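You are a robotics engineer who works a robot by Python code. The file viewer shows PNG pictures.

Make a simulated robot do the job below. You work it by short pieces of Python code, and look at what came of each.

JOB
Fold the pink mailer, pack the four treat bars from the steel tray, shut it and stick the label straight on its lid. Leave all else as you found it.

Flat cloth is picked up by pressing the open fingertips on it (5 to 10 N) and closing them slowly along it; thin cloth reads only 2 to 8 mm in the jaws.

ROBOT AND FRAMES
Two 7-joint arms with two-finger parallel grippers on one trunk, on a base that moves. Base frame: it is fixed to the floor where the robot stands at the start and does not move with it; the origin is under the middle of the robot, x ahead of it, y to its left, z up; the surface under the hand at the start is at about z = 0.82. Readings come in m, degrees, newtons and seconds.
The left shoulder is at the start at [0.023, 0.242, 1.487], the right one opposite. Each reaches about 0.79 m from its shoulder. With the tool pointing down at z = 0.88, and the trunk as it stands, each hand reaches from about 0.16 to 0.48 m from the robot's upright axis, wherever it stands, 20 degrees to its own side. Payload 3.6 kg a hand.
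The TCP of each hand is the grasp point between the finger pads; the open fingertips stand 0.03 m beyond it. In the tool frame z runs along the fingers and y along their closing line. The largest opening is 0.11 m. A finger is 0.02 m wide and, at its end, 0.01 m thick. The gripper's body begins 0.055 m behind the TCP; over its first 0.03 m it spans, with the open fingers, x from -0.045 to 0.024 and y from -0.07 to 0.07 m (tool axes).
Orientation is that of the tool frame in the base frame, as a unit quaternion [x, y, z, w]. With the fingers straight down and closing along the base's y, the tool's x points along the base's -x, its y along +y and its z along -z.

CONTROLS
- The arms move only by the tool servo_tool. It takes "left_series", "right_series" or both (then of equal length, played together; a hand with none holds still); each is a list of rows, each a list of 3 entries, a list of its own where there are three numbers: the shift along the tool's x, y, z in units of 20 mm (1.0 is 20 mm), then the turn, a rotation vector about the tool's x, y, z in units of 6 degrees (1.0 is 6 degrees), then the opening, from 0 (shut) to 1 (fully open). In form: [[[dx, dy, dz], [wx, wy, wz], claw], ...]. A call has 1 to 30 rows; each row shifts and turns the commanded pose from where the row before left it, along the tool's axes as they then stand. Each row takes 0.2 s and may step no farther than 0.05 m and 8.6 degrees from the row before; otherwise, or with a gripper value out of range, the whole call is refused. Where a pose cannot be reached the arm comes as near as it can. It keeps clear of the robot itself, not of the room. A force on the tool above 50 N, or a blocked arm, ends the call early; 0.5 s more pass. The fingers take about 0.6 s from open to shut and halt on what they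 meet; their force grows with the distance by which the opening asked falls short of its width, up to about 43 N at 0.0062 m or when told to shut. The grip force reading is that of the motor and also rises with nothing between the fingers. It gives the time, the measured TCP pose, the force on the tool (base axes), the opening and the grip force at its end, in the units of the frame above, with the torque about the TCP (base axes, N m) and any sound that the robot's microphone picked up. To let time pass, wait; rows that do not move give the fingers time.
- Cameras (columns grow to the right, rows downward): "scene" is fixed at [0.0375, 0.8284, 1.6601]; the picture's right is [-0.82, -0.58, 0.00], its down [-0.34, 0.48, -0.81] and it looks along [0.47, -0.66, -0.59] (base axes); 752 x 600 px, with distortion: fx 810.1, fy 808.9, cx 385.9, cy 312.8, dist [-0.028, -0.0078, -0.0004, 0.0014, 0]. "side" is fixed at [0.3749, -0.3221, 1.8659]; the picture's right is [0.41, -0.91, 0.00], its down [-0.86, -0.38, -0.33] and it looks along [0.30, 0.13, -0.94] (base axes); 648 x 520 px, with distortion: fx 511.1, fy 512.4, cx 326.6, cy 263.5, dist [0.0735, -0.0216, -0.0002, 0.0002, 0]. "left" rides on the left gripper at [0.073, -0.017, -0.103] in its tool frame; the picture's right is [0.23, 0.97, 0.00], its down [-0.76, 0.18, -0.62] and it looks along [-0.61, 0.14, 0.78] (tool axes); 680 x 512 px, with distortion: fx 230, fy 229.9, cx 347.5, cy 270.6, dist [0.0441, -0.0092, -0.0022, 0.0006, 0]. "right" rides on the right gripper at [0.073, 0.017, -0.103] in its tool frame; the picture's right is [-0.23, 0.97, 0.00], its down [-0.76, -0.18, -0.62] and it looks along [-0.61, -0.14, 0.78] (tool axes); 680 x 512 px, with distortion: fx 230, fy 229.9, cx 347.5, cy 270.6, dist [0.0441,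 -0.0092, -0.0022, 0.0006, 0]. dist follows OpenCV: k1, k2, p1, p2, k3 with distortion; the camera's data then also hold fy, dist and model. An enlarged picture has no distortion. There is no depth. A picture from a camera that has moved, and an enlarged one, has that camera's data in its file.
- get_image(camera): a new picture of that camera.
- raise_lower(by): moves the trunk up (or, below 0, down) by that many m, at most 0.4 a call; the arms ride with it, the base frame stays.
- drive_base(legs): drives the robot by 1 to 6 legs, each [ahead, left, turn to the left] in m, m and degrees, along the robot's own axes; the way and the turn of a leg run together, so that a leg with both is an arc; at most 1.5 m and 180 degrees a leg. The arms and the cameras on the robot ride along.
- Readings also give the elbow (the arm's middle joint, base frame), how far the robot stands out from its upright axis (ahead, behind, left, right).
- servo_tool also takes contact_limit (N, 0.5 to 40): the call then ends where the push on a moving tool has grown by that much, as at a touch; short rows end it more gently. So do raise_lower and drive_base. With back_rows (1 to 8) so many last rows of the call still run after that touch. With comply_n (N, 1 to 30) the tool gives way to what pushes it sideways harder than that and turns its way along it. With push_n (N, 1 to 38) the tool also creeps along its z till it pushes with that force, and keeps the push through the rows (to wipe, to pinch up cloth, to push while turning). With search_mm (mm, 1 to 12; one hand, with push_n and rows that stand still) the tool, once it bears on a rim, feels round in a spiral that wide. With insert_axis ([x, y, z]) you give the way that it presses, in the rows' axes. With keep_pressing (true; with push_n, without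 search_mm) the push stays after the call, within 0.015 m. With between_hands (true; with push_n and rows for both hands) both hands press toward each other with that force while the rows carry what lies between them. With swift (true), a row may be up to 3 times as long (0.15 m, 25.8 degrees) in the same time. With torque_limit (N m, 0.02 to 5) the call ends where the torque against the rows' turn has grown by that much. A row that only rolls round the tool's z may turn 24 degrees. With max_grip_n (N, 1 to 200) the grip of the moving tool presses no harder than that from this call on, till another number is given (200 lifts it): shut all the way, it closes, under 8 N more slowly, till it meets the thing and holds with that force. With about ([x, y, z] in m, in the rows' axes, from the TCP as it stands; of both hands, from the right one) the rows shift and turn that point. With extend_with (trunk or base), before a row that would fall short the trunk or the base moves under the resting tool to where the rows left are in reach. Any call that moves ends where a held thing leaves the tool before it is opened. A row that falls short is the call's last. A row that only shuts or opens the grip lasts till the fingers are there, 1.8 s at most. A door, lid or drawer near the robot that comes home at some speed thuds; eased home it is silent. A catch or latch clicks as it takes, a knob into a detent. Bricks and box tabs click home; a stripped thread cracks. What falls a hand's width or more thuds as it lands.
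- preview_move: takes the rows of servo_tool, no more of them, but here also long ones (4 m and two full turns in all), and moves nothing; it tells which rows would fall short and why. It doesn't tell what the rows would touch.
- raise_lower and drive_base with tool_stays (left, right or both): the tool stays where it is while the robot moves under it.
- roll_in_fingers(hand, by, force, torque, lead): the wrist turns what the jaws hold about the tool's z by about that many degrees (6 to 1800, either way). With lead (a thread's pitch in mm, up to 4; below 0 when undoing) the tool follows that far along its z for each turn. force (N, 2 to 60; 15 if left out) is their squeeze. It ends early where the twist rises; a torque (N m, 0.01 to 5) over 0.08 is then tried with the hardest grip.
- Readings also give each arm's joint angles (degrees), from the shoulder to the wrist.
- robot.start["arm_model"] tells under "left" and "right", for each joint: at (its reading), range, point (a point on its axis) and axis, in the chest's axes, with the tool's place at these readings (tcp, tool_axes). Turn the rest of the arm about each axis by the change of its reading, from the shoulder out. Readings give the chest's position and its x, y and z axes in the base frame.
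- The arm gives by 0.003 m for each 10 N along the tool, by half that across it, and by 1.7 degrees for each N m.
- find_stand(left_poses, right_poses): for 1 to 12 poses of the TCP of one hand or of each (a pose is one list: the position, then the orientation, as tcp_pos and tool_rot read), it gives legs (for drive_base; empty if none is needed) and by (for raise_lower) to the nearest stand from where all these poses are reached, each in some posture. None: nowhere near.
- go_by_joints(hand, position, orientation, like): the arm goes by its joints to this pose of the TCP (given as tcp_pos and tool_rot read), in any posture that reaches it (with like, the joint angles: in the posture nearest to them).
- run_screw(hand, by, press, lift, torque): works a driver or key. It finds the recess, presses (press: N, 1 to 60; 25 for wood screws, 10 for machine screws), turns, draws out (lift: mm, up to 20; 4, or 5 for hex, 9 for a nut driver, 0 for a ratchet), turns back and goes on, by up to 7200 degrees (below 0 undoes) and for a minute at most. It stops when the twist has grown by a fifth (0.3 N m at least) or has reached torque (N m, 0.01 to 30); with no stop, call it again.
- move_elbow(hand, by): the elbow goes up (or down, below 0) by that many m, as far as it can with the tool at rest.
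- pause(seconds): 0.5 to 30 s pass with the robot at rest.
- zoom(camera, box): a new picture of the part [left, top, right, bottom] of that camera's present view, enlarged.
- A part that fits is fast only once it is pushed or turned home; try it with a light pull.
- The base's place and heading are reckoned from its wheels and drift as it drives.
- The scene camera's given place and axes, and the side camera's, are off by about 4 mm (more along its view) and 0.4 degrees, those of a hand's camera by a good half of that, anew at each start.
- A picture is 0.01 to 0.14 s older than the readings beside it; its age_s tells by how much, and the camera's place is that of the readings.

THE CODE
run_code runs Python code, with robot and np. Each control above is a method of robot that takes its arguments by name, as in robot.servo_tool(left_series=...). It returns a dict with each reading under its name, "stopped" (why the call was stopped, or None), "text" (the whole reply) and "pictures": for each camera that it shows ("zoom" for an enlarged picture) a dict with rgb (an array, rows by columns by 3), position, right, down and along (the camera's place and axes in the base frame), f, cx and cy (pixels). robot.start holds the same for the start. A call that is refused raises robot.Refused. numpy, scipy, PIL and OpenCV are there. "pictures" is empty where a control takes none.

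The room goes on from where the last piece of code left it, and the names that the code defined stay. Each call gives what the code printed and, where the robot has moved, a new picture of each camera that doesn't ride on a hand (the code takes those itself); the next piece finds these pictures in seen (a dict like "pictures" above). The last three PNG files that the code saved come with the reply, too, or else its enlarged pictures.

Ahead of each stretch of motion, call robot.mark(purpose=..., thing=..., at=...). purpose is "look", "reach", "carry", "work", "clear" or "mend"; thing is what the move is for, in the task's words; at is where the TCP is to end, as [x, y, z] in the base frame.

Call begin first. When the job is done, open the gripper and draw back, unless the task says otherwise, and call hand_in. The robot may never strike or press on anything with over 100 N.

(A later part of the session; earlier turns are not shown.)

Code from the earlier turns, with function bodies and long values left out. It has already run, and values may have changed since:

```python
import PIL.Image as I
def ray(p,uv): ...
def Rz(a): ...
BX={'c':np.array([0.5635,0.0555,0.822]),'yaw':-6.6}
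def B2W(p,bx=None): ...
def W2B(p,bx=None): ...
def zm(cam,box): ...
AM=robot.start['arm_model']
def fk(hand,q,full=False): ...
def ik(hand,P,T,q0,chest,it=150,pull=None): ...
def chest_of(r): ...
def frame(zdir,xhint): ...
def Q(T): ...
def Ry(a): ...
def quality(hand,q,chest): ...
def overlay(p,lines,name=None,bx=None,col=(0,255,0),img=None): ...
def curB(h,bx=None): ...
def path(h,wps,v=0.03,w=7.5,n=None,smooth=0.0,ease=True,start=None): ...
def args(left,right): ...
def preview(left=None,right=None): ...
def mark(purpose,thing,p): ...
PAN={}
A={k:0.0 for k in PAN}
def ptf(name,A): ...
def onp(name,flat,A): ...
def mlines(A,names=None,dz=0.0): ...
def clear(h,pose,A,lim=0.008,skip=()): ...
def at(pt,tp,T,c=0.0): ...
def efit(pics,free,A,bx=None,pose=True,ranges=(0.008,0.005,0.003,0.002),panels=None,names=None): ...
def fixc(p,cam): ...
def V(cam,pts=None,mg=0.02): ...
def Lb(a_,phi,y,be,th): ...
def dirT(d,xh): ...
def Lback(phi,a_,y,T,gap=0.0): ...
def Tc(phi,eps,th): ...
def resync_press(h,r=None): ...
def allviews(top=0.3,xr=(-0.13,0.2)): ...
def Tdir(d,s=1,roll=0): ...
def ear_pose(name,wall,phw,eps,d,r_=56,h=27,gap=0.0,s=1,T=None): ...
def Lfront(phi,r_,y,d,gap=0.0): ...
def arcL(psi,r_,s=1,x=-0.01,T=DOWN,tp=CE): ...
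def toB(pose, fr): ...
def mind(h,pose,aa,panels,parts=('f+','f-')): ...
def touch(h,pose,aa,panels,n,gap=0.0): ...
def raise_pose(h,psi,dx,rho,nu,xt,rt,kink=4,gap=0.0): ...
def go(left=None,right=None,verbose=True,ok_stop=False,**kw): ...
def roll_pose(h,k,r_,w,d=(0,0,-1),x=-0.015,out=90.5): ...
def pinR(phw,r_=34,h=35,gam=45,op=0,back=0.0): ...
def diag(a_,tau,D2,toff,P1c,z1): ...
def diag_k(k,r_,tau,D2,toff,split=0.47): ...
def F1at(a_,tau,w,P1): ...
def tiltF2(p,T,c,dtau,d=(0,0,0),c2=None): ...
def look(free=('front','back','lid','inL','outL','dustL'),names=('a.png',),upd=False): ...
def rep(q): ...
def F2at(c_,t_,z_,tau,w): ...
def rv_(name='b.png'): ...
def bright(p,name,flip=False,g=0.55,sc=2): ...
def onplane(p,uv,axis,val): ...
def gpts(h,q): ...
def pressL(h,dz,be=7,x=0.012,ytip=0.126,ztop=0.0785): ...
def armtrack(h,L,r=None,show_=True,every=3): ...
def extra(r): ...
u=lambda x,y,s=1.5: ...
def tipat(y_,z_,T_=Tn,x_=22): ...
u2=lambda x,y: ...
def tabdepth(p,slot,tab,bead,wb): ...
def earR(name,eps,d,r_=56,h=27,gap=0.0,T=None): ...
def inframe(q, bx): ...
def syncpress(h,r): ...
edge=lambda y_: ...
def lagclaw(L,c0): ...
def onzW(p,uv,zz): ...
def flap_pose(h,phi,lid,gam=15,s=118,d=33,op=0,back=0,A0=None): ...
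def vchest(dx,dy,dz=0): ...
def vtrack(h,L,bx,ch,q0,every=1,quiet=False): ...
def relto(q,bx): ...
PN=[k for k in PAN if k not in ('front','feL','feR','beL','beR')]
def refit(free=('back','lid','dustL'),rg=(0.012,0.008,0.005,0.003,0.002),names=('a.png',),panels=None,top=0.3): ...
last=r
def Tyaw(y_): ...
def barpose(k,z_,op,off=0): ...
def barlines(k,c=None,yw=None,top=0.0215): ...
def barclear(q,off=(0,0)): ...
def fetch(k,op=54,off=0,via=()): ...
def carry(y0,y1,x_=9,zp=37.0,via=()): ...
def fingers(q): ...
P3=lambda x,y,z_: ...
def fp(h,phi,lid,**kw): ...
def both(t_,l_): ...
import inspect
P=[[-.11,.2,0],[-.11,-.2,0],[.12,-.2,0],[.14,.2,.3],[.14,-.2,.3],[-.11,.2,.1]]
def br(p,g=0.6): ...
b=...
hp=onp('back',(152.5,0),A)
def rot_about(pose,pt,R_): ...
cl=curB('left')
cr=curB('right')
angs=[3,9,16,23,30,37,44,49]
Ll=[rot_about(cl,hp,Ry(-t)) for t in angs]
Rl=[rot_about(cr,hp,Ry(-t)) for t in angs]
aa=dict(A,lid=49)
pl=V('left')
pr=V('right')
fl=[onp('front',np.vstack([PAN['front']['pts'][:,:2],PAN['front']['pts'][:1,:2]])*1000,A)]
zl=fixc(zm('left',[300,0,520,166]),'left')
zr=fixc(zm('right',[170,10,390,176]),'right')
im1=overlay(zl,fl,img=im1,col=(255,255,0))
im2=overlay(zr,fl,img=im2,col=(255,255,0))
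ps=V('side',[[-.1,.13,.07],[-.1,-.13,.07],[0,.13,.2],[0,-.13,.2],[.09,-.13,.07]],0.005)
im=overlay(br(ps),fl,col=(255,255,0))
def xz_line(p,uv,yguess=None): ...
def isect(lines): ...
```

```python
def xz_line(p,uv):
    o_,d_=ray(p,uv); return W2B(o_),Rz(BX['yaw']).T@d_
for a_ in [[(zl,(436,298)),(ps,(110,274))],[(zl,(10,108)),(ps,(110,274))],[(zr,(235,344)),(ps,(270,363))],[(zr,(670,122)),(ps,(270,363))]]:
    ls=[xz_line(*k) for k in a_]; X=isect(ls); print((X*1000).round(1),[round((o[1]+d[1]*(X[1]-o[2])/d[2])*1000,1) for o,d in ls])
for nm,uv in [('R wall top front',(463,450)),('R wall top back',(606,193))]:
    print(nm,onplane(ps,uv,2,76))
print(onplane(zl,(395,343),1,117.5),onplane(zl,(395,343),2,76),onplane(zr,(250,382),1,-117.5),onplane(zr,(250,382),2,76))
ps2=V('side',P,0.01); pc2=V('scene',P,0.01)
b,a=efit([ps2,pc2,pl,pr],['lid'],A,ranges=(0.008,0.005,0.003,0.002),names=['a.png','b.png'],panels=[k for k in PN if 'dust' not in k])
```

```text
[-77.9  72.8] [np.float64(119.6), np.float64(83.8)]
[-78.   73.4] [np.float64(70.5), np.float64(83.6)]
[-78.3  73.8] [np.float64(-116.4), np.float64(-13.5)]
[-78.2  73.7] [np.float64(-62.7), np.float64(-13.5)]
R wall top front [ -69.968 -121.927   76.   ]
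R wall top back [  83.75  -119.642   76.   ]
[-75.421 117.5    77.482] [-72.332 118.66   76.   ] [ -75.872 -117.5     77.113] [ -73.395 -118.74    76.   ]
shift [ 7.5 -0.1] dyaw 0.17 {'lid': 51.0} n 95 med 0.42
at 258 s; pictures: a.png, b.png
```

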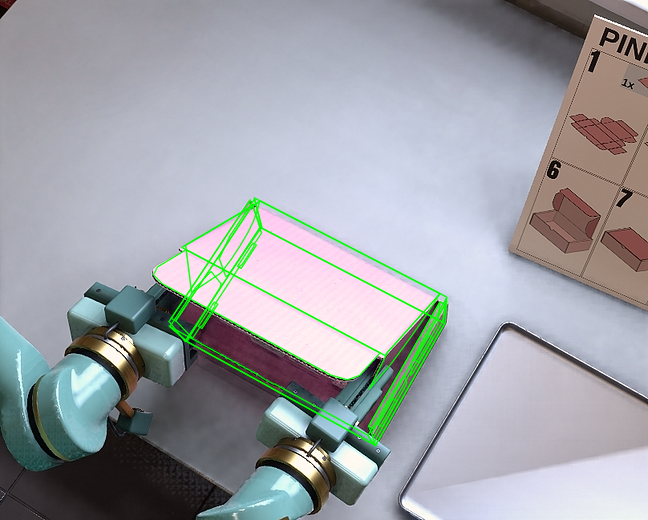

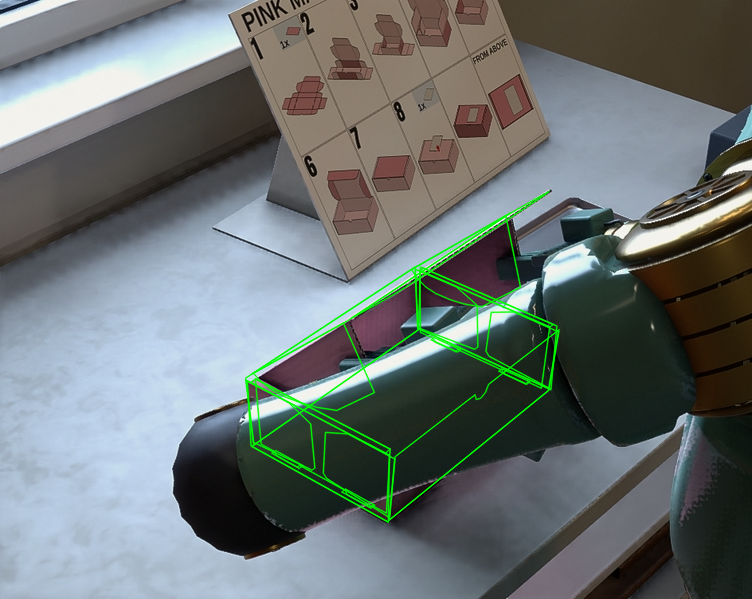

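```python
BX.update({'c':B2W([0.0045,0,0]),'yaw':BX['yaw']+0.15}); A.update(front=87.2,back=89.2,lid=46.0)
def tuck_pose(aa,b=39.5,ov=12,tau=8,op=0,back=0):
    R_,t_=ptf('tuck',aa); g=np.radians(tau)
    zt=R_@np.array([np.sin(g),np.cos(g),0]); xh=R_@np.array([-np.cos(g),np.sin(g),0])
    tip=onp('tuck',(306.5+b,-114.5),aa)+zt*(7+ov)/1000/np.cos(g)      # b is taken where the finger crosses the dust flap
    return at(tip-zt*back/1000,[0,0,.03],frame(zt,xh),op/110)
cl=curB('left'); cr=curB('right')
def retreat(c_,sg):
    p,T,_=c_; o=np.array([0,sg,0.])
    return [(p+o*0.005,T,24/110),(p+o*0.006-T[:,2]*0.042,T,24/110)]
a42=dict(A,lid=39,dustL=88,dustR=88)
pre=tuck_pose(a42,op=30,back=40)
wr=retreat(cr,-1); wl=retreat(cl,1)
from scipy.spatial.transform import Rotation as Rot, Slerp
def mix(T1,T2,t): return Slerp([0,1],Rot.from_matrix([T1,T2]))(t).as_matrix()
Rp=[(cr[0]+[0,-.003,0],cr[1],24/110)]+path('right',[wr[1],(wr[1][0]+[-0.004,-0.06,0.008],mix(cr[1],pre[1],0.15),24/110),(np.array([-0.06,-0.185,0.19]),mix(cr[1],pre[1],0.6),28/110),pre],v=0.022,w=8,smooth=0.7,start=wr[0])
Tw=frame([0.35,-0.1,-1],[-1,0,0])
waitL=(np.array([-0.075,0.185,0.235]),Tw,0.0)
Lp=[(cl[0]+[0,.003,0],cl[1],24/110)]+path('left',[wl[1],(wl[1][0]+[-0.004,0.06,0.008],mix(cl[1],Tw,0.2),24/110),waitL],v=0.022,w=8,smooth=0.7,start=wl[0])
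print(len(Lp),len(Rp))
for i in range(len(Rp)):
    o=[]
    for h,L in (('left',Lp),('right',Rp)):
        q=L[min(i,len(L)-1)]; w={}
        for l_ in (46,39,30,22):
            for k,v in clear(h,q,dict(A,lid=l_,dustL=89,dustR=89),0.008).items(): w[k]=min(w.get(k,(99,0)),(float(v),l_))
        o.append(((q[0]*1000).round(0),w))
    print(i,*o)
ch=chest_of(last)
seq=[tuck_pose(a42)]+[tuck_pose(dict(a42,tuck=t)) for t in (25,50,75,98)]+[tuck_pose(dict(a42,tuck=98,lid=l_)) for l_ in (50,60,69.5)]
o=vtrack('right',Rp+seq,BX,ch,last['right_joint angles'],every=1)
o=vtrack('left',Lp,BX,ch,last['left_joint angles'],every=2)
print(clear('right',seq[-1],dict(a42,tuck=98,lid=69.5),0.03))
preview(left=Lp,right=Rp)
```

```text
12 19
0 (array([-49., 113., 140.]), {}) (array([ -53., -107.,  137.]), {'f-/dustR': (3.5, 46)})
1 (array([-58., 115., 145.]), {'f-/dustL': (6.9, 46)}) (array([ -62., -109.,  141.]), {'f-/dustR': (5.9, 46)})
2 (array([-76., 115., 153.]), {}) (array([ -81., -110.,  151.]), {})
3 (array([-86., 124., 159.]), {}) (array([ -91., -121.,  156.]), {})
4 (array([-89., 143., 162.]), {}) (array([ -93., -143.,  159.]), {})
5 (array([-90., 163., 165.]), {}) (array([ -93., -162.,  162.]), {})
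6 (array([-89., 174., 173.]), {}) (array([ -90., -170.,  166.]), {})
7 (array([-86., 177., 187.]), {}) (array([ -85., -173.,  170.]), {})
8 (array([-83., 180., 200.]), {}) (array([ -80., -176.,  175.]), {})
9 (array([-80., 182., 214.]), {}) (array([ -74., -178.,  179.]), {})
10 (array([-77., 184., 228.]), {}) (array([ -69., -181.,  183.]), {})
11 (array([-75., 185., 235.]), {}) (array([ -64., -183.,  187.]), {})
12 (array([-75., 185., 235.]), {}) (array([ -59., -184.,  192.]), {})
13 (array([-75., 185., 235.]), {}) (array([ -54., -180.,  197.]), {})
14 (array([-75., 185., 235.]), {}) (array([ -50., -177.,  202.]), {})
15 (array([-75., 185., 235.]), {}) (array([ -46., -174.,  207.]), {})
16 (array([-75., 185., 235.]), {}) (array([ -41., -170.,  212.]), {})
17 (array([-75., 185., 235.]), {}) (array([ -37., -167.,  217.]), {})
18 (array([-75., 185., 235.]), {}) (array([ -35., -165.,  219.]), {})
  0 [  64.   36. -109.  126.   22. -116.  151.] err 0.0 margin 18 body 88 elbow [-207. -375.  300.]
  1 [  63.   36. -109.  128.   23. -118.  152.] err 0.0 margin 16 body 80 elbow [-211. -379.  297.]
  2 [  61.   37. -108.  132.   23. -123.  152.] err 0.0 margin 12 body 64 elbow [-218. -382.  291.]
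  3 [  63.   41. -113.  135.   18. -120.  152.] err 0.0 margin 9 body 66 elbow [-224. -398.  303.]
  4 [  69.   46. -122.  137.    6. -111.  150.] err 0.0 margin 7 body 88 elbow [-230. -423.  332.]
  5 [  75.   51. -132.  137.   -7. -101.  149.] err 0.0 margin 7 body 113 elbow [-241. -444.  358.]
  6 [  81.   54. -139.  135.  -19.  -93.  150.] err 0.0 margin 8 body 138 elbow [-247. -455.  378.]
  7 [  85.   55. -144.  132.  -31.  -85.  151.] err 0.1 margin 3 body 162 elbow [-251. -461.  392.]
  8 [  85.   59. -143.  128.  -45.  -75.  151.] err 0.0 margin 4 body 188 elbow [-266. -472.  396.]
  9 [  87.   61. -144.  124.  -58.  -69.  155.] err 0.0 margin 3 body 215 elbow [-273. -477.  402.]
  10 [  88.   62. -144.  119.  -71.  -65.  161.] err 0.0 margin 3 body 240 elbow [-276. -480.  406.]
  11 [  90.   61. -144.  114.  -83.  -64.  169.] err 1.1 margin 3 body 260 elbow [-274. -479.  409.]
  12 [  91.   61. -144.  112.  -88.  -64.  169.] err 14.9 margin 3 body 264 elbow [-270. -477.  413.]
  13 [  92.   59. -144.  110.  -93.  -64.  169.] err 27.3 margin 3 body 267 elbow [-262. -473.  415.]
  14 [  93.   57. -144.  108.  -98.  -65.  169.] err 39.4 margin 3 body 269 elbow [-253. -468.  418.]
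  15 [  94.   55. -144.  106. -102.  -67.  169.] err 51.2 margin 3 body 272 elbow [-244. -461.  421.]
  16 [  95.   53. -144.  103. -106.  -69.  169.] err 62.5 margin 3 body 275 elbow [-234. -454.  424.]
  17 [  96.   51. -144.  101. -110.  -71.  169.] err 73.3 margin 3 body 279 elbow [-224. -446.  427.]
  18 [  96.   50. -144.   99. -112.  -72.  169.] err 78.4 margin 3 body 281 elbow [-219. -442.  429.]
  19 [  97.   45. -144.  101. -109.  -70.  169.] err 64.5 margin 3 body 266 elbow [-201. -425.  433.]
  20 [ 102.   33. -144.   85. -104.  -95.  169.] err 15.4 margin 3 body 305 elbow [-160. -372.  459.]
  21 [  95.   39. -144.   84. -121.  -86.  149.] err 0.0 margin 3 body 301 elbow [-180. -400.  423.]
  22 [  93.   40. -142.   83. -126.  -82.  124.] err 0.0 margin 5 body 304 elbow [-182. -401.  416.]
  23 [  91.   40. -139.   82. -130.  -77.  101.] err 0.0 margin 8 body 310 elbow [-185. -403.  408.]
  24 [  87.   41. -138.   83. -132.  -74.   86.] err 0.0 margin 9 body 297 elbow [-191. -408.  393.]
  25 [  83.   42. -136.   82. -133.  -72.   73.] err 0.0 margin 11 body 288 elbow [-197. -408.  376.]
  26 [  78.   41. -133.   79. -133.  -71.   62.] err 0.0 margin 14 body 284 elbow [-201. -405.  356.]
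  0 [  59.   28. -104.  123.   28. -126.  151.] err 0.0 margin 21 body 67 elbow [-177.  388.  273.]
  2 [  55.   28. -101.  128.   30. -134.  152.] err 0.0 margin 16 body 41 elbow [-190.  391.  258.]
  4 [  56.   35. -101.  135.   33. -132.  151.] err 0.0 margin 9 body 46 elbow [-198.  423.  272.]
  6 [  60.   43.  -98.  141.   41. -123.  144.] err 2.4 margin 3 body 75 elbow [-203.  461.  305.]
  8 [  62.   46.  -81.  141.   67. -118.  131.] err 6.6 margin 3 body 116 elbow [-203.  473.  323.]
  10 [  70.   49.  -74.  137.   92. -113.  123.] err 0.0 margin 7 body 155 elbow [-194.  483.  360.]
  11 [  72.   49.  -73.  135.   98. -113.  121.] err 0.0 margin 9 body 167 elbow [-191.  484.  368.]
{'f+/front': np.float64(8.4), 'f+/lid': np.float64(24.6), 'f+/tuck': np.float64(0.0), 'f+/feR': np.float64(7.2), 'f+/outR': np.float64(3.7), 'f+/topR': np.float64(1.3), 'f+/inR': np.float64(2.7), 'f+/dustR': np.float64(0.0), 'f-/front': np.float64(7.0), 'f-/lid': np.float64(26.7), 'f-/tuck': np.float64(0.0), 'f-/feR': np.float64(10.4), 'f-/outR': np.float64(7.1), 'f-/topR': np.float64(4.7), 'f-/inR': np.float64(6.2), 'f-/dustR': np.float64(12.0)}
right hand would fall short: row 13, 14, 15, 16, 17, 18, 19 (row 13: joint 3, 7 at its end (1 is at the shoulder); short by 0.004 m and 4.0 degrees; another posture of the arm reaches the last pose; with extend_with the robot looks for a place from which the rows are in reach)
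at 258 s; pictures: scene, side
```

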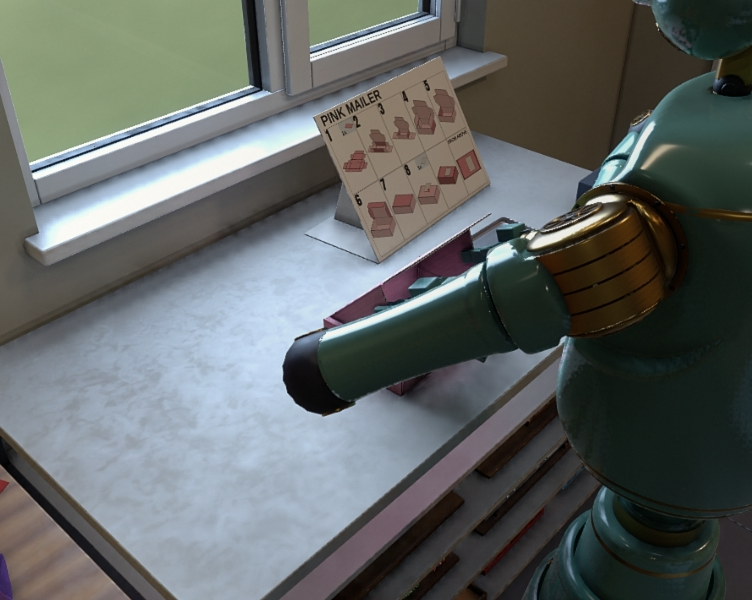

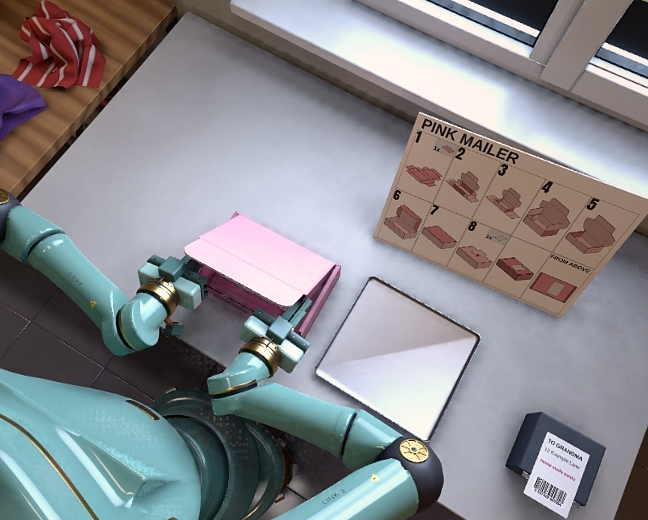

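```python
print(AM['right']['range'])
def sols(h,pose,ch,n=60,seed=0,bx=None):
    bx=bx or BX; rng=np.random.default_rng(seed); lo,hi=np.array(AM[h]['range']).T; out=[]
    for i in range(n):
        q0=np.array(last[h+'_joint angles'],float); q0[:4]+=rng.normal(0,25,4); q0[4:]=rng.uniform(lo[4:]+10,hi[4:]-10); q0=np.clip(q0,lo+4,hi-4)
        q,e=ik(h,B2W(pose[0],bx),Rz(bx['yaw'])@pose[1],q0,ch)
        if e<5e-4: out.append(q)
    return out
ss=sols('right',seq[0],ch,120)
ss.sort(key=lambda q:(q[5]>0,q[2]))
for q in ss[::3]:
    m,col,el=quality('right',q,ch); tr=vtrack('right',seq,BX,ch,q,quiet=True)
    print(q.round(0),'el',(W2B(el)*1000).round(0),'end',tr[-1][0].round(0),'maxerr',round(max(t[1] for t in tr)*1000,1),'minmargin',round(min(t[2] for t in tr)))
```

```text
[[-66.0, 170.0], [-23.0, 147.0], [-147.0, 147.0], [2.0, 144.0], [-164.0, 164.0], [-164.0, 164.0], [-172.0, 172.0]]
[  96.   39. -144.   84. -113.  -91. -160.] el [-180. -401.  429.] end [  52.   16.   -7.    5. -151. -161. -169.] maxerr 289.6 minmargin 3
[  92.   43. -136.   84. -121.  -87. -157.] el [-192. -413.  415.] end [  52.   16.   -7.    5. -151. -161. -169.] maxerr 289.6 minmargin 3
[  86.   46. -125.   84. -130.  -83. -153.] el [-207. -425.  396.] end [  52.   16.   -7.    5. -151. -161. -169.] maxerr 289.6 minmargin 3
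[  80.   49. -114.   84. -139.  -80. -149.] el [-220. -433.  377.] end [  52.   16.   -7.    5. -151. -161. -169.] maxerr 289.6 minmargin 3
[  72.   51. -102.   84. -148.  -79. -144.] el [-234. -438.  356.] end [  52.   16.   -7.    5. -151. -161. -169.] maxerr 289.6 minmargin 3
[ 26.  31. -22.  84. 161. -97. -95.] el [-307. -364.  204.] end [  16.   -4.   21.   89.  146. -161. -169.] maxerr 54.9 minmargin 3
[ 26.  31. -22.  84. 161. -97. -95.] el [-307. -364.  204.] end [  16.   -4.   21.   89.  146. -161. -169.] maxerr 54.9 minmargin 3
[ 26.  31. -22.  84. 161. -97. -95.] el [-307. -364.  204.] end [  16.   -4.   21.   89.  146. -161. -169.] maxerr 54.9 minmargin 3
[ 26.  31. -22.  84. 161. -97. -95.] el [-307. -364.  203.] end [  16.   -4.   21.   89.  146. -161. -169.] maxerr 54.9 minmargin 3
[ 26.  30. -21.  84. 160. -98. -94.] el [-307. -361.  201.] end [  16.   -4.   21.   89.  146. -161. -169.] maxerr 54.9 minmargin 3
[  25.   28.  -17.   84.  158. -101.  -91.] el [-309. -350.  194.] end [  16.   -4.   21.   89.  146. -161. -169.] maxerr 54.9 minmargin 3
[  96.   39. -144.   84.   13.   91.  -34.] el [-181. -401.  429.] end [  67.   47. -113.   79.  -10.   67. -144.] maxerr 0.2 minmargin 3
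[  95.   40. -143.   84.   13.   90.  -33.] el [-182. -403.  427.] end [  66.   47. -112.   79.  -11.   67. -144.] maxerr 0.2 minmargin 4
[  95.   40. -142.   84.   12.   89.  -32.] el [-184. -405.  425.] end [  65.   47. -111.   79.  -11.   67. -143.] maxerr 0.2 minmargin 5
[  91.   44. -134.   84.    7.   86.  -27.] el [-195. -415.  412.] end [  62.   48. -105.   79.  -16.   67. -140.] maxerr 0.2 minmargin 13
[  90.   44. -132.   84.    6.   85.  -25.] el [-198. -418.  408.] end [  61.   48. -103.   79.  -18.   67. -139.] maxerr 0.2 minmargin 15
[  87.   46. -127.   84.    3.   83.  -22.] el [-205. -424.  398.] end [  58.   48.  -98.   79.  -21.   67. -137.] maxerr 0.2 minmargin 20
[  85.   47. -124.   84.    1.   83.  -20.] el [-209. -427.  393.] end [  56.   48.  -96.   79.  -23.   67. -135.] maxerr 0.2 minmargin 23
[  84.   48. -121.   84.   -1.   82.  -18.] el [-212. -429.  388.] end [  55.   48.  -94.   79.  -25.   67. -134.] maxerr 0.2 minmargin 26
[  83.   48. -120.   84.   -1.   82.  -18.] el [-213. -429.  386.] end [  55.   48.  -93.   79.  -26.   67. -134.] maxerr 0.2 minmargin 27
[  80.   49. -114.   84.   -5.   80.  -15.] el [-220. -433.  377.] end [  52.   49.  -89.   79.  -29.   67. -132.] maxerr 0.2 minmargin 33
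[  78.   50. -111.   84.   -7.   80.  -13.] el [-224. -435.  371.] end [  50.   48.  -86.   79.  -31.   68. -130.] maxerr 0.2 minmargin 36
[  70.   51. -100.   84.  -14.   78.   -7.] el [-237. -438.  352.] end [  45.   48.  -77.   79.  -39.   69. -126.] maxerr 0.2 minmargin 46
[ 68.  51. -96.  84. -16.  78.  -5.] el [-241. -439.  346.] end [  43.   48.  -74.   79.  -41.   70. -125.] maxerr 0.2 minmargin 47
[ 62.  51. -87.  84. -22.  78.  -1.] el [-249. -439.  331.] end [  39.   47.  -67.   79.  -47.   71. -122.] maxerr 0.2 minmargin 50
[ 60.  51. -84.  84. -24.  78.   1.] el [-254. -438.  324.] end [  37.   46.  -64.   79.  -50.   72. -121.] maxerr 0.2 minmargin 51
[ 55.  50. -76.  84. -29.  78.   4.] el [-260. -436.  311.] end [  34.   45.  -59.   79.  -55.   74. -119.] maxerr 0.2 minmargin 53
[ 53.  50. -73.  84. -32.  79.   6.] el [-264. -435.  305.] end [  32.   44.  -56.   79.  -57.   75. -118.] maxerr 0.2 minmargin 54
[ 50.  49. -69.  84. -35.  79.   8.] el [-268. -433.  297.] end [  30.   43.  -53.   79.  -60.   76. -117.] maxerr 0.2 minmargin 55
[ 46.  48. -62.  84. -40.  80.  11.] el [-275. -428.  284.] end [  28.   42.  -48.   79.  -65.   78. -116.] maxerr 0.0 minmargin 56
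[ 44.  47. -59.  84. -42.  81.  13.] el [-278. -426.  279.] end [  27.   41.  -46.   79.  -67.   79. -115.] maxerr 0.0 minmargin 57
[ 29.  37. -31.  84. -68.  91.  23.] el [-301. -386.  222.] end [  20.   33.  -29.   79.  -85.   89. -112.] maxerr 0.0 minmargin 56
at 258 s; pictures: none, as the robot has not moved
```

```python
def poseq(h,q,ch,c=0.25,bx=None):
    bx=bx or BX; p,T=fk(h,q)[:2]; return (W2B(ch[1]@p+ch[0],bx),Rz(bx['yaw']).T@ch[1]@T,c)
Rw=[(cr[0]+[0,-.003,0],cr[1],24/110)]+path('right',[wr[1],(wr[1][0]+[0.0,-0.085,0.02],cr[1]@np.eye(3),26/110)],v=0.025,w=8,smooth=0.7,start=wr[0])
q1=vtrack('right',Rw,BX,ch,last['right_joint angles'],every=1)[-1][0]
pre=tuck_pose(a42,op=26,back=55)
q2,e=ik('right',B2W(pre[0]),Rz(BX['yaw'])@pre[1],[68,51,-96,84,-16,78,-5],ch); print(q1.round(0),q2.round(0),e)
for t in np.linspace(0,1,13):
    q=q1+(q2-q1)*t; ps_=poseq('right',q,ch); w={}
    for l_ in (46,39,30):
        for k,v in clear('right',ps_,dict(A,lid=l_,dustL=89,dustR=89),0.05).items(): w[k]=min(w.get(k,99),float(v))
    print(round(t,2),(ps_[0]*1000).round(0),'z',ps_[1][:,2].round(2),'x',ps_[1][:,0].round(2),sorted(w.items(),key=lambda k:k[1])[:2])
```

```text
0 [  64.   36. -109.  126.   22. -116.  151.] err 0.0 margin 18 body 88 elbow [-207. -375.  300.]
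  1 [  63.   36. -109.  128.   23. -118.  152.] err 0.0 margin 16 body 80 elbow [-211. -378.  297.]
  2 [  61.   37. -108.  132.   24. -123.  152.] err 0.0 margin 12 body 65 elbow [-218. -382.  291.]
  3 [  60.   40. -108.  135.   23. -124.  152.] err 0.0 margin 9 body 63 elbow [-225. -393.  294.]
  4 [  63.   44. -111.  137.   21. -121.  152.] err 0.0 margin 7 body 75 elbow [-232. -412.  310.]
  5 [  66.   49. -113.  139.   19. -117.  151.] err 0.0 margin 5 body 89 elbow [-242. -430.  327.]
  6 [  69.   53. -116.  141.   16. -112.  150.] err 0.0 margin 3 body 103 elbow [-254. -448.  344.]
  7 [  65.   57. -111.  141.   12. -108.  145.] err 2.3 margin 3 body 111 elbow [-272. -459.  341.]
[  65.   57. -111.  141.   12. -108.  145.] [ 68.  54. -97.  77. -21.  90.  -9.] 6.767001906344083e-05
0.0 [ -89. -193.  173.] z [ 0.9  -0.05 -0.43] x [-0.42  0.14 -0.9 ] []
0.08 [ -74. -178.  145.] z [ 0.86  0.06 -0.5 ] x [-0.51  0.03 -0.86] [('f+/dustR', 37.6), ('body/tuck', 49.9)]
0.17 [ -60. -162.  123.] z [ 0.81  0.18 -0.55] x [-0.55 -0.09 -0.83] [('f+/dustR', 17.0), ('f+/topR', 26.2)]
0.25 [ -48. -147.  107.] z [ 0.75  0.31 -0.58] x [-0.54 -0.21 -0.81] [('f+/dustR', 0.0), ('f+/topR', 6.8)]
0.33 [ -39. -133.   98.] z [ 0.68  0.45 -0.58] x [-0.48 -0.32 -0.81] [('f+/dustR', 0.0), ('f+/inR', 2.5)]
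0.42 [ -31. -122.   96.] z [ 0.6   0.58 -0.56] x [-0.38 -0.41 -0.83] [('f+/dustR', 0.0), ('f-/outR', 0.0)]
0.5 [ -27. -115.   99.] z [ 0.5   0.69 -0.51] x [-0.24 -0.46 -0.86] [('f+/dustR', 0.0), ('f-/dustR', 0.0)]
0.58 [ -25. -112.  108.] z [ 0.4   0.8  -0.45] x [-0.08 -0.46 -0.89] [('f+/dustR', 0.0), ('f-/dustR', 0.0)]
0.67 [ -25. -114.  122.] z [ 0.3   0.88 -0.36] x [ 0.09 -0.4  -0.91] [('f+/dustR', 0.0), ('f-/dustR', 0.0)]
0.75 [ -27. -122.  140.] z [ 0.19  0.95 -0.26] x [ 0.25 -0.31 -0.92] [('f+/dustR', 0.0), ('f-/lid', 0.0)]
0.83 [ -29. -136.  163.] z [ 0.09  0.98 -0.15] x [ 0.39 -0.17 -0.9 ] [('f+/dustR', 0.0), ('f-/lid', 0.0)]
0.92 [ -32. -155.  189.] z [-0.01  1.   -0.03] x [ 0.52 -0.02 -0.86] [('f-/dustR', 10.7), ('f-/lid', 12.2)]
1.0 [ -33. -180.  218.] z [-0.09  0.99  0.11] x [ 0.61  0.14 -0.78] [('f+/tuck', 41.0), ('f-/tuck', 41.1)]
at 258 s; pictures: none, as the robot has not moved
```

```python
pre=tuck_pose(a42,op=26,back=45)
def mkR(vp,yaw,pitch,pre=pre):
    u=np.array([np.cos(np.radians(pitch))*np.cos(np.radians(yaw)),np.cos(np.radians(pitch))*np.sin(np.radians(yaw)),-np.sin(np.radians(pitch))])
    Tv=frame(u,mix(cr[1],pre[1],0.45)[:,0])
    return [(cr[0]+[0,-.003,0],cr[1],24/110)]+path('right',[wr[1],(wr[1][0]+[0.0,-0.065,0.012],mix(cr[1],Tv,0.3),24/110),(np.array(vp)/1000,Tv,26/110),pre],v=0.03,w=8,smooth=1.2,start=wr[0])
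res=[]
for vx in (-60,-30,0,30):
  for vy,vz in ((-205,190),(-230,200)):
    for yaw in (30,45):
      for pitch in (20,28,36,44):
        L=mkR((vx,vy,vz),yaw,pitch); tr=vtrack('right',L,BX,ch,last['right_joint angles'],quiet=True)
        Q=np.array([t[0] for t in tr])
        if Q[-1,5]>0 and max(t[1] for t in tr)<0.002: res.append((np.abs(np.diff(Q,axis=0)).max(),np.abs(np.diff(Q,axis=0)).sum(),len(L),(vx,vy,vz),yaw,pitch,Q[-1].round(0)))
res.sort(key=lambda x:x[0])
for x in res[:20]:
    L=mkR(*x[3:6]); t=robot.preview_move(**args(None,L))['text']
    print(round(x[0]),round(x[1]),*x[2:],t[:110])
```

```text
17 777 22 (30, -230, 200) 30 44 [ 61.  53. -86.  79. -26.  88.  -4.] every row is in reach
17 784 22 (0, -230, 200) 30 44 [ 61.  53. -85.  79. -27.  88.  -4.] every row is in reach
18 774 21 (-30, -230, 200) 45 36 [ 64.  53. -90.  79. -24.  88.  -6.] every row is in reach
18 777 21 (0, -230, 200) 45 36 [ 58.  53. -81.  79. -29.  88.  -2.] every row is in reach
18 794 22 (-30, -230, 200) 30 44 [ 60.  53. -85.  79. -27.  88.  -3.] every row is in reach
19 793 22 (30, -205, 190) 30 44 [ 52.  52. -72.  79. -35.  88.   2.] every row is in reach
19 782 21 (30, -230, 200) 45 36 [ 54.  53. -75.  79. -33.  88.   1.] every row is in reach
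21 751 22 (0, -205, 190) 45 44 [  84.   49. -123.   79.   -5.   92.  -22.] every row is in reach
21 753 22 (-30, -205, 190) 45 44 [  83.   50. -122.   79.   -6.   91.  -21.] every row is in reach
21 798 21 (30, -205, 190) 45 36 [ 49.  51. -66.  79. -38.  89.   4.] every row is in reach
21 762 22 (-60, -205, 190) 45 44 [  85.   49. -124.   79.   -5.   92.  -22.] every row is in reach
22 810 22 (0, -205, 190) 30 44 [ 50.  52. -68.  79. -37.  89.   3.] every row is in reach
23 748 22 (30, -205, 190) 45 44 [  78.   51. -113.   79.  -11.   90.  -16.] every row is in reach
24 806 21 (0, -205, 190) 45 36 [ 49.  51. -67.  79. -38.  89.   4.] every row is in reach
25 775 21 (-60, -230, 200) 45 36 [  79.   51. -114.   79.  -10.   90.  -17.] every row is in reach
26 802 21 (-30, -205, 190) 45 36 [ 51.  52. -69.  79. -36.  89.   3.] every row is in reach
27 827 22 (-30, -205, 190) 30 44 [ 48.  51. -65.  79. -39.  89.   5.] every row is in reach
29 804 21 (-60, -205, 190) 45 36 [ 52.  52. -72.  79. -35.  88.   2.] every row is in reach
31 846 22 (30, -230, 200) 30 36 [ 41.  48. -52.  79. -49.  91.  10.] every row is in reach
33 854 22 (-60, -205, 190) 30 44 [ 46.  50. -61.  79. -42.  90.   6.] every row is in reach
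at 258 s; pictures: scene, side
```

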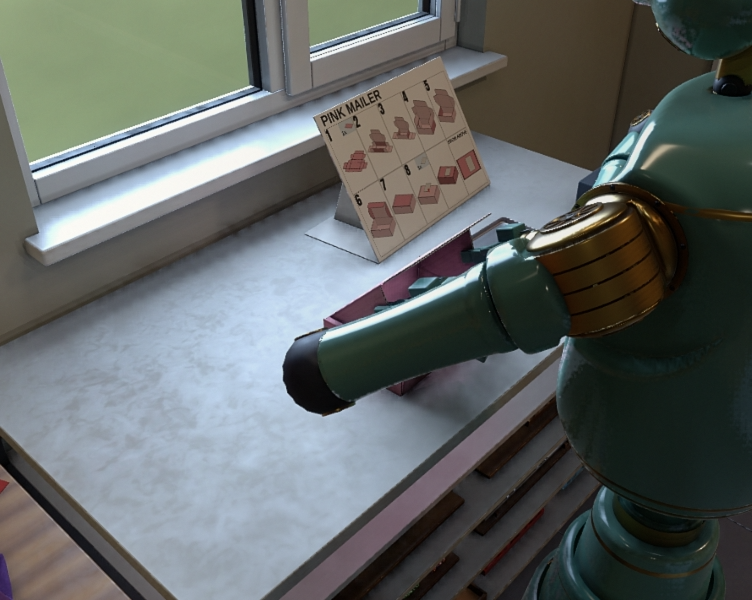

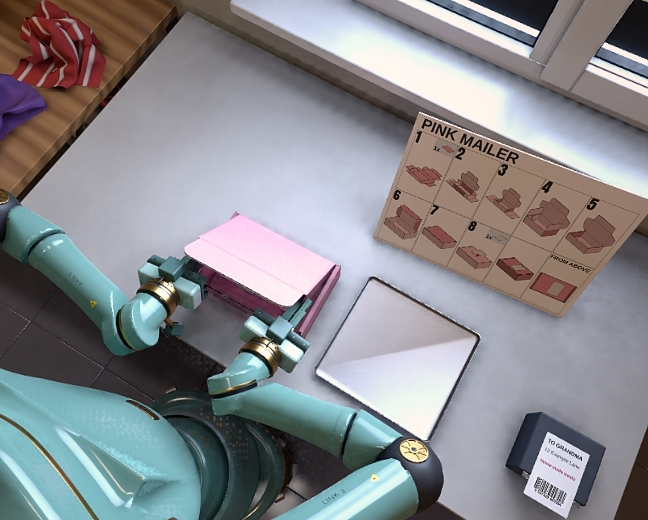

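```python
Rp=mkR((-30,-225,200),45,38)
Tw=frame([0.3,-0.1,-1],[-1,0,0])
waitL=(np.array([-0.06,0.19,0.235]),Tw,0.0)
Lp=[(cl[0]+[0,.003,0],cl[1],24/110)]+path('left',[wl[1],(wl[1][0]+[0.002,0.06,0.008],mix(cl[1],Tw,0.2),24/110),waitL],v=0.022,w=7,smooth=0.7,start=wl[0])
bad=False
for i in range(len(Rp)):
    o=[]
    for h,L in (('left',Lp),('right',Rp)):
        q=L[min(i,len(L)-1)]; w={}
        for l_ in (46,39,30,22):
            for k,v in clear(h,q,dict(A,lid=l_,dustL=89,dustR=89),0.02).items(): w[k]=min(w.get(k,(99,0)),(float(v),l_))
        o.append(((q[0]*1000).round(0),sorted(w.items(),key=lambda k:k[1])[:2]))
        if i>2 and w and min(v[0] for v in w.values())<5: bad=True
    print(i,*o)
t=preview(left=Lp,right=Rp)['text']
if not bad and 'every row' in t:
    mark('reach','tuck flap of the lid',Rp[-1][0])
    r=go(left=Lp,right=Rp); extra(r)
    A.update(dustL=88,dustR=88,lid=40)
    pl=V('left'); pr=V('right'); ps=V('side',P,0.02)
    overlay(br(pl),mlines(A),'a.png'); overlay(br(pr),mlines(A),'b.png'); overlay(br(ps),mlines(A),'c.png')
```

```text
0 (array([-49., 113., 140.]), [('f-/dustL', (8.8, 46)), ('f+/dustL', (9.1, 46))]) (array([ -53., -107.,  137.]), [('f-/dustR', (3.5, 46)), ('f+/dustR', (13.3, 46))])
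1 (array([-58., 115., 145.]), [('f-/dustL', (6.9, 46)), ('f+/dustL', (11.4, 39))]) (array([ -66., -109.,  143.]), [('f-/dustR', (6.0, 46)), ('f+/dustR', (11.7, 46))])
2 (array([-76., 115., 153.]), [('f-/dustL', (9.4, 46)), ('f+/dustL', (13.8, 39))]) (array([ -82., -119.,  153.]), [('f+/dustR', (12.2, 39))])
3 (array([-85., 124., 159.]), [('f-/dustL', (17.1, 39))]) (array([ -90., -139.,  160.]), [])
4 (array([-86., 143., 162.]), [('f-/dustL', (20.0, 39))]) (array([ -88., -162.,  166.]), [])
5 (array([-85., 163., 165.]), []) (array([ -81., -180.,  172.]), [])
6 (array([-83., 175., 172.]), []) (array([ -70., -191.,  178.]), [])
7 (array([-79., 178., 183.]), []) (array([ -58., -201.,  184.]), [])
8 (array([-74., 181., 195.]), []) (array([ -47., -210.,  191.]), [])
9 (array([-70., 183., 206.]), []) (array([ -37., -218.,  196.]), [])
10 (array([-66., 186., 218.]), []) (array([ -32., -220.,  200.]), [])
11 (array([-62., 189., 229.]), []) (array([ -31., -217.,  203.]), [])
12 (array([-60., 190., 235.]), []) (array([ -31., -211.,  205.]), [])
13 (array([-60., 190., 235.]), []) (array([ -32., -206.,  207.]), [])
14 (array([-60., 190., 235.]), []) (array([ -32., -200.,  209.]), [])
15 (array([-60., 190., 235.]), []) (array([ -32., -195.,  210.]), [])
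16 (array([-60., 190., 235.]), []) (array([ -33., -189.,  212.]), [])
17 (array([-60., 190., 235.]), []) (array([ -33., -184.,  214.]), [])
18 (array([-60., 190., 235.]), []) (array([ -34., -178.,  216.]), [])
19 (array([-60., 190., 235.]), []) (array([ -34., -173.,  218.]), [])
20 (array([-60., 190., 235.]), []) (array([ -34., -170.,  219.]), [])
every row is in reach
t 262.4 stopped: None
  left B [-60.1 190.1 236.2] F [-0.22 -0.92 -0.1 ] M [0.01  0.001 0.03 ] w 0.0 ff 27.6 q [76.3, 48.9, -75.7, 130.0, 100.3, -109.1, 115.9]
  right B [ -34.3 -170.2  218.6] F [ 0.33 -0.37 -0.3 ] M [-0.008 -0.021 -0.02 ] w 0.0248 ff 0.1 q [76.2, 51.8, -110.3, 78.2, -12.1, 89.7, -15.1]
  >> left joints allow a turn about the tool's z of: [290.0, -50.0]
  >> right joints allow a turn about the tool's z of: [200.0, -180.0]
  >> stops so far: 1, the hardest at 76 N
['stops so far: 1, the hardest at 76 N']
at 262 s; pictures: scene, side, a.png, b.png, c.png
```

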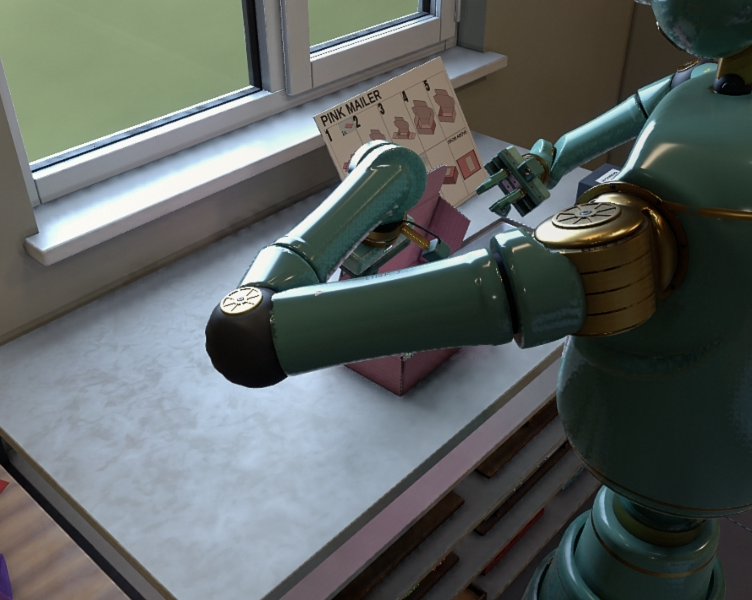

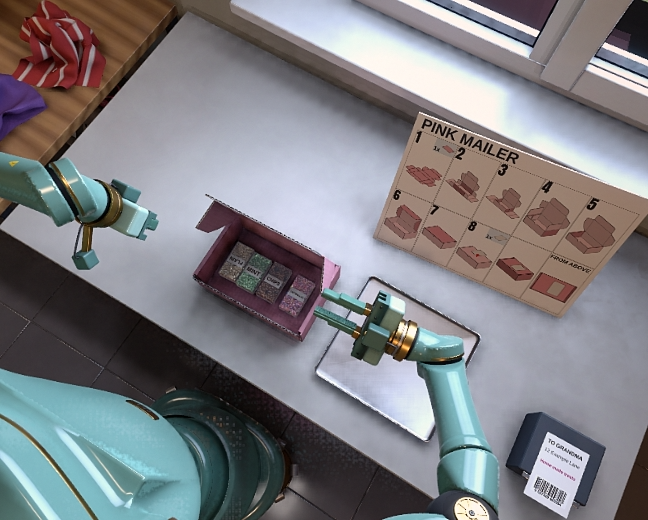

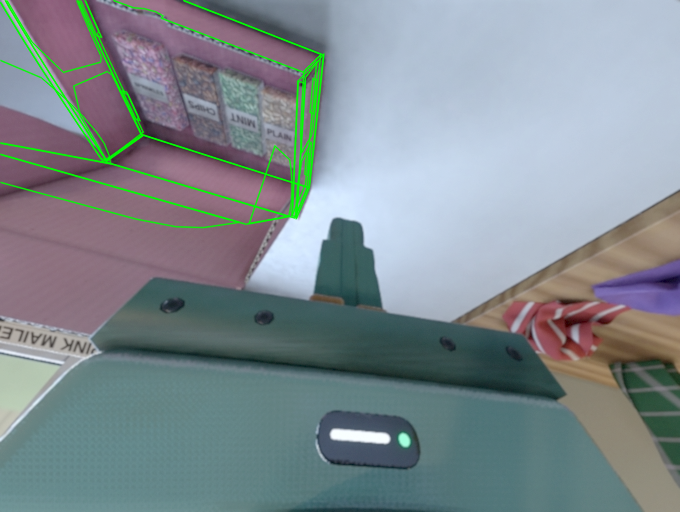

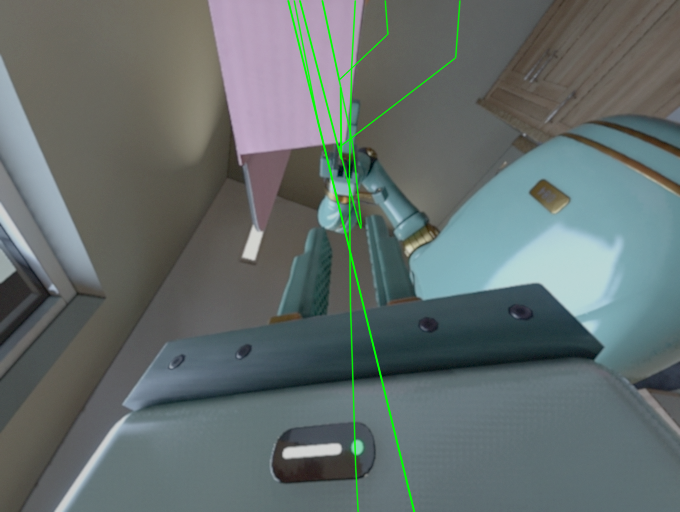

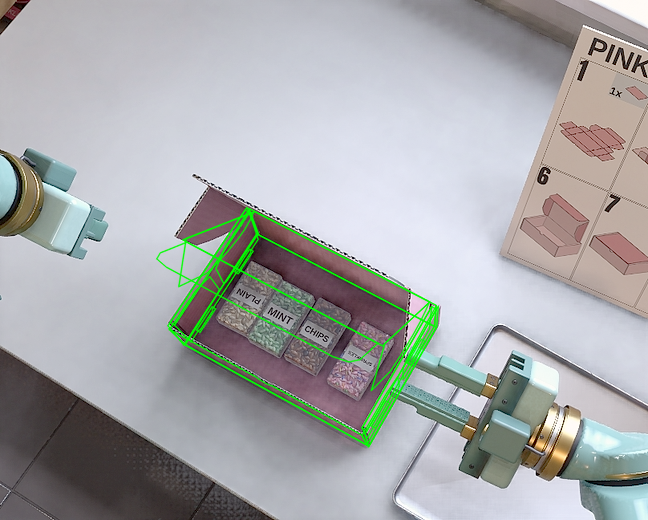

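```python
A.update(lid=21,dustL=86,dustR=86,back=88)
ps=V('side',P,0.01); pc=V('scene',P,0.01)
b,a=efit([ps,pc,pl,pr],['lid','dustL','dustR'],A,ranges=(0.012,0.008,0.005,0.003,0.002),names=['a.png','b.png'],panels=PN)
overlay(br(pr),mlines(a),'c.png',bx=b)
```

```text
shift [1.6 0.3] dyaw -0.55 {'lid': 19.7, 'dustL': 74.9, 'dustR': 69.8} n 275 med 0.62
at 262 s; pictures: a.png, b.png, c.png
```

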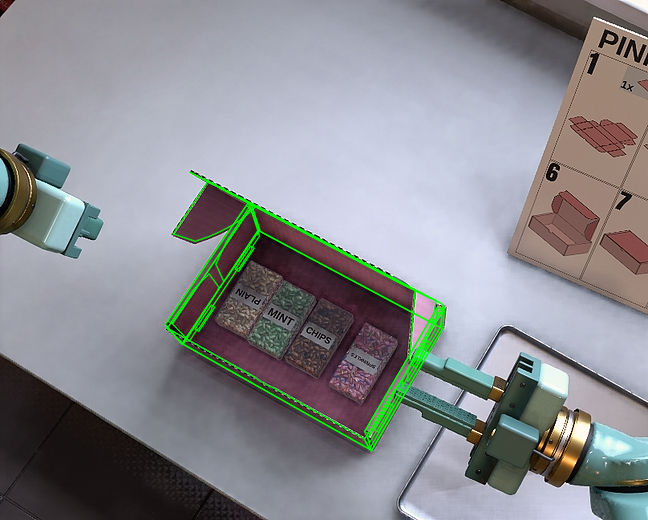

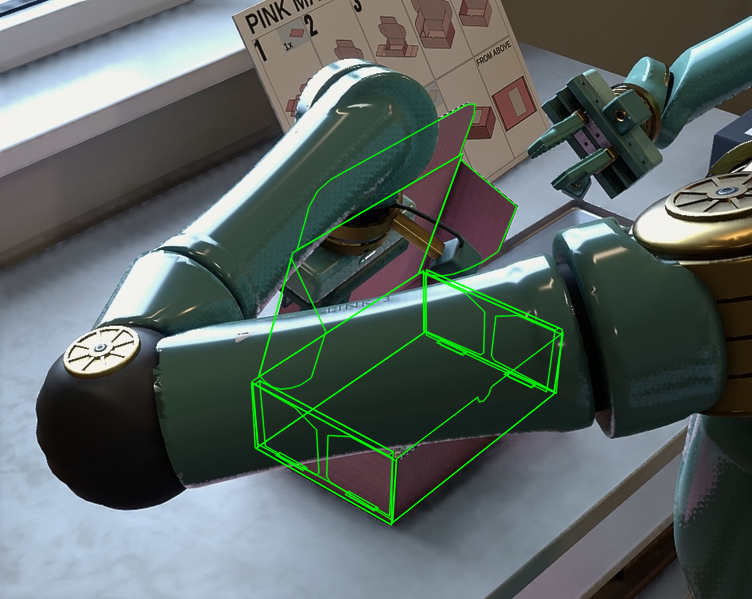

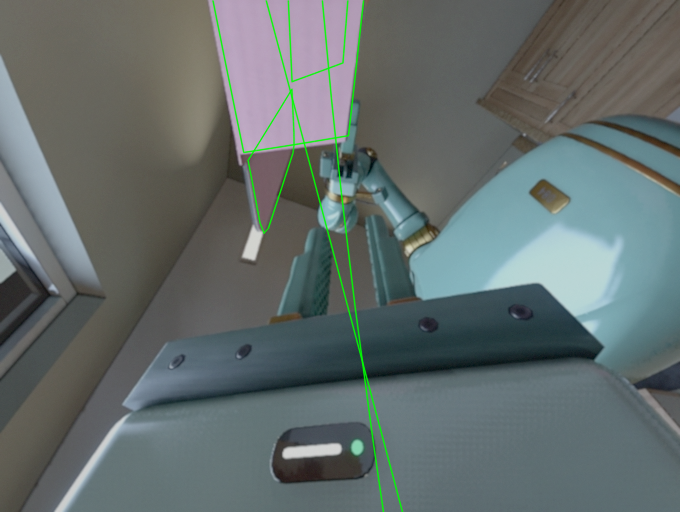

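```python
BX.update(b); A.update(a)
zl=fixc(zm('left',[235,150,345,250]),'left'); zl2=fixc(zm('left',[40,110,160,210]),'left')
I.fromarray(np.hstack([br(zl,.55)['rgb'],br(zl2,.55)['rgb']])).save('a.png')
s1=V('side',[[.04,.1,.07],[.095,.1,.07],[.04,.14,.1],[.095,.14,.1]],0.004); s2=V('side',[[.04,-.1,.07],[.095,-.1,.07],[.04,-.14,.1],[.095,-.14,.1]],0.004)
I.fromarray(np.hstack([br(s1,.6)['rgb'],br(s2,.6)['rgb']])).save('b.png')
s3=V('scene',[[.03,-.11,.06],[.095,-.11,.06],[.03,-.12,.12],[.095,-.12,.12]],0.004)
I.fromarray(np.hstack([br(s3,.5)['rgb'],overlay(br(s3,.5),mlines(A))])).save('c.png')
```

```text
at 262 s; pictures: a.png, b.png, c.png
```

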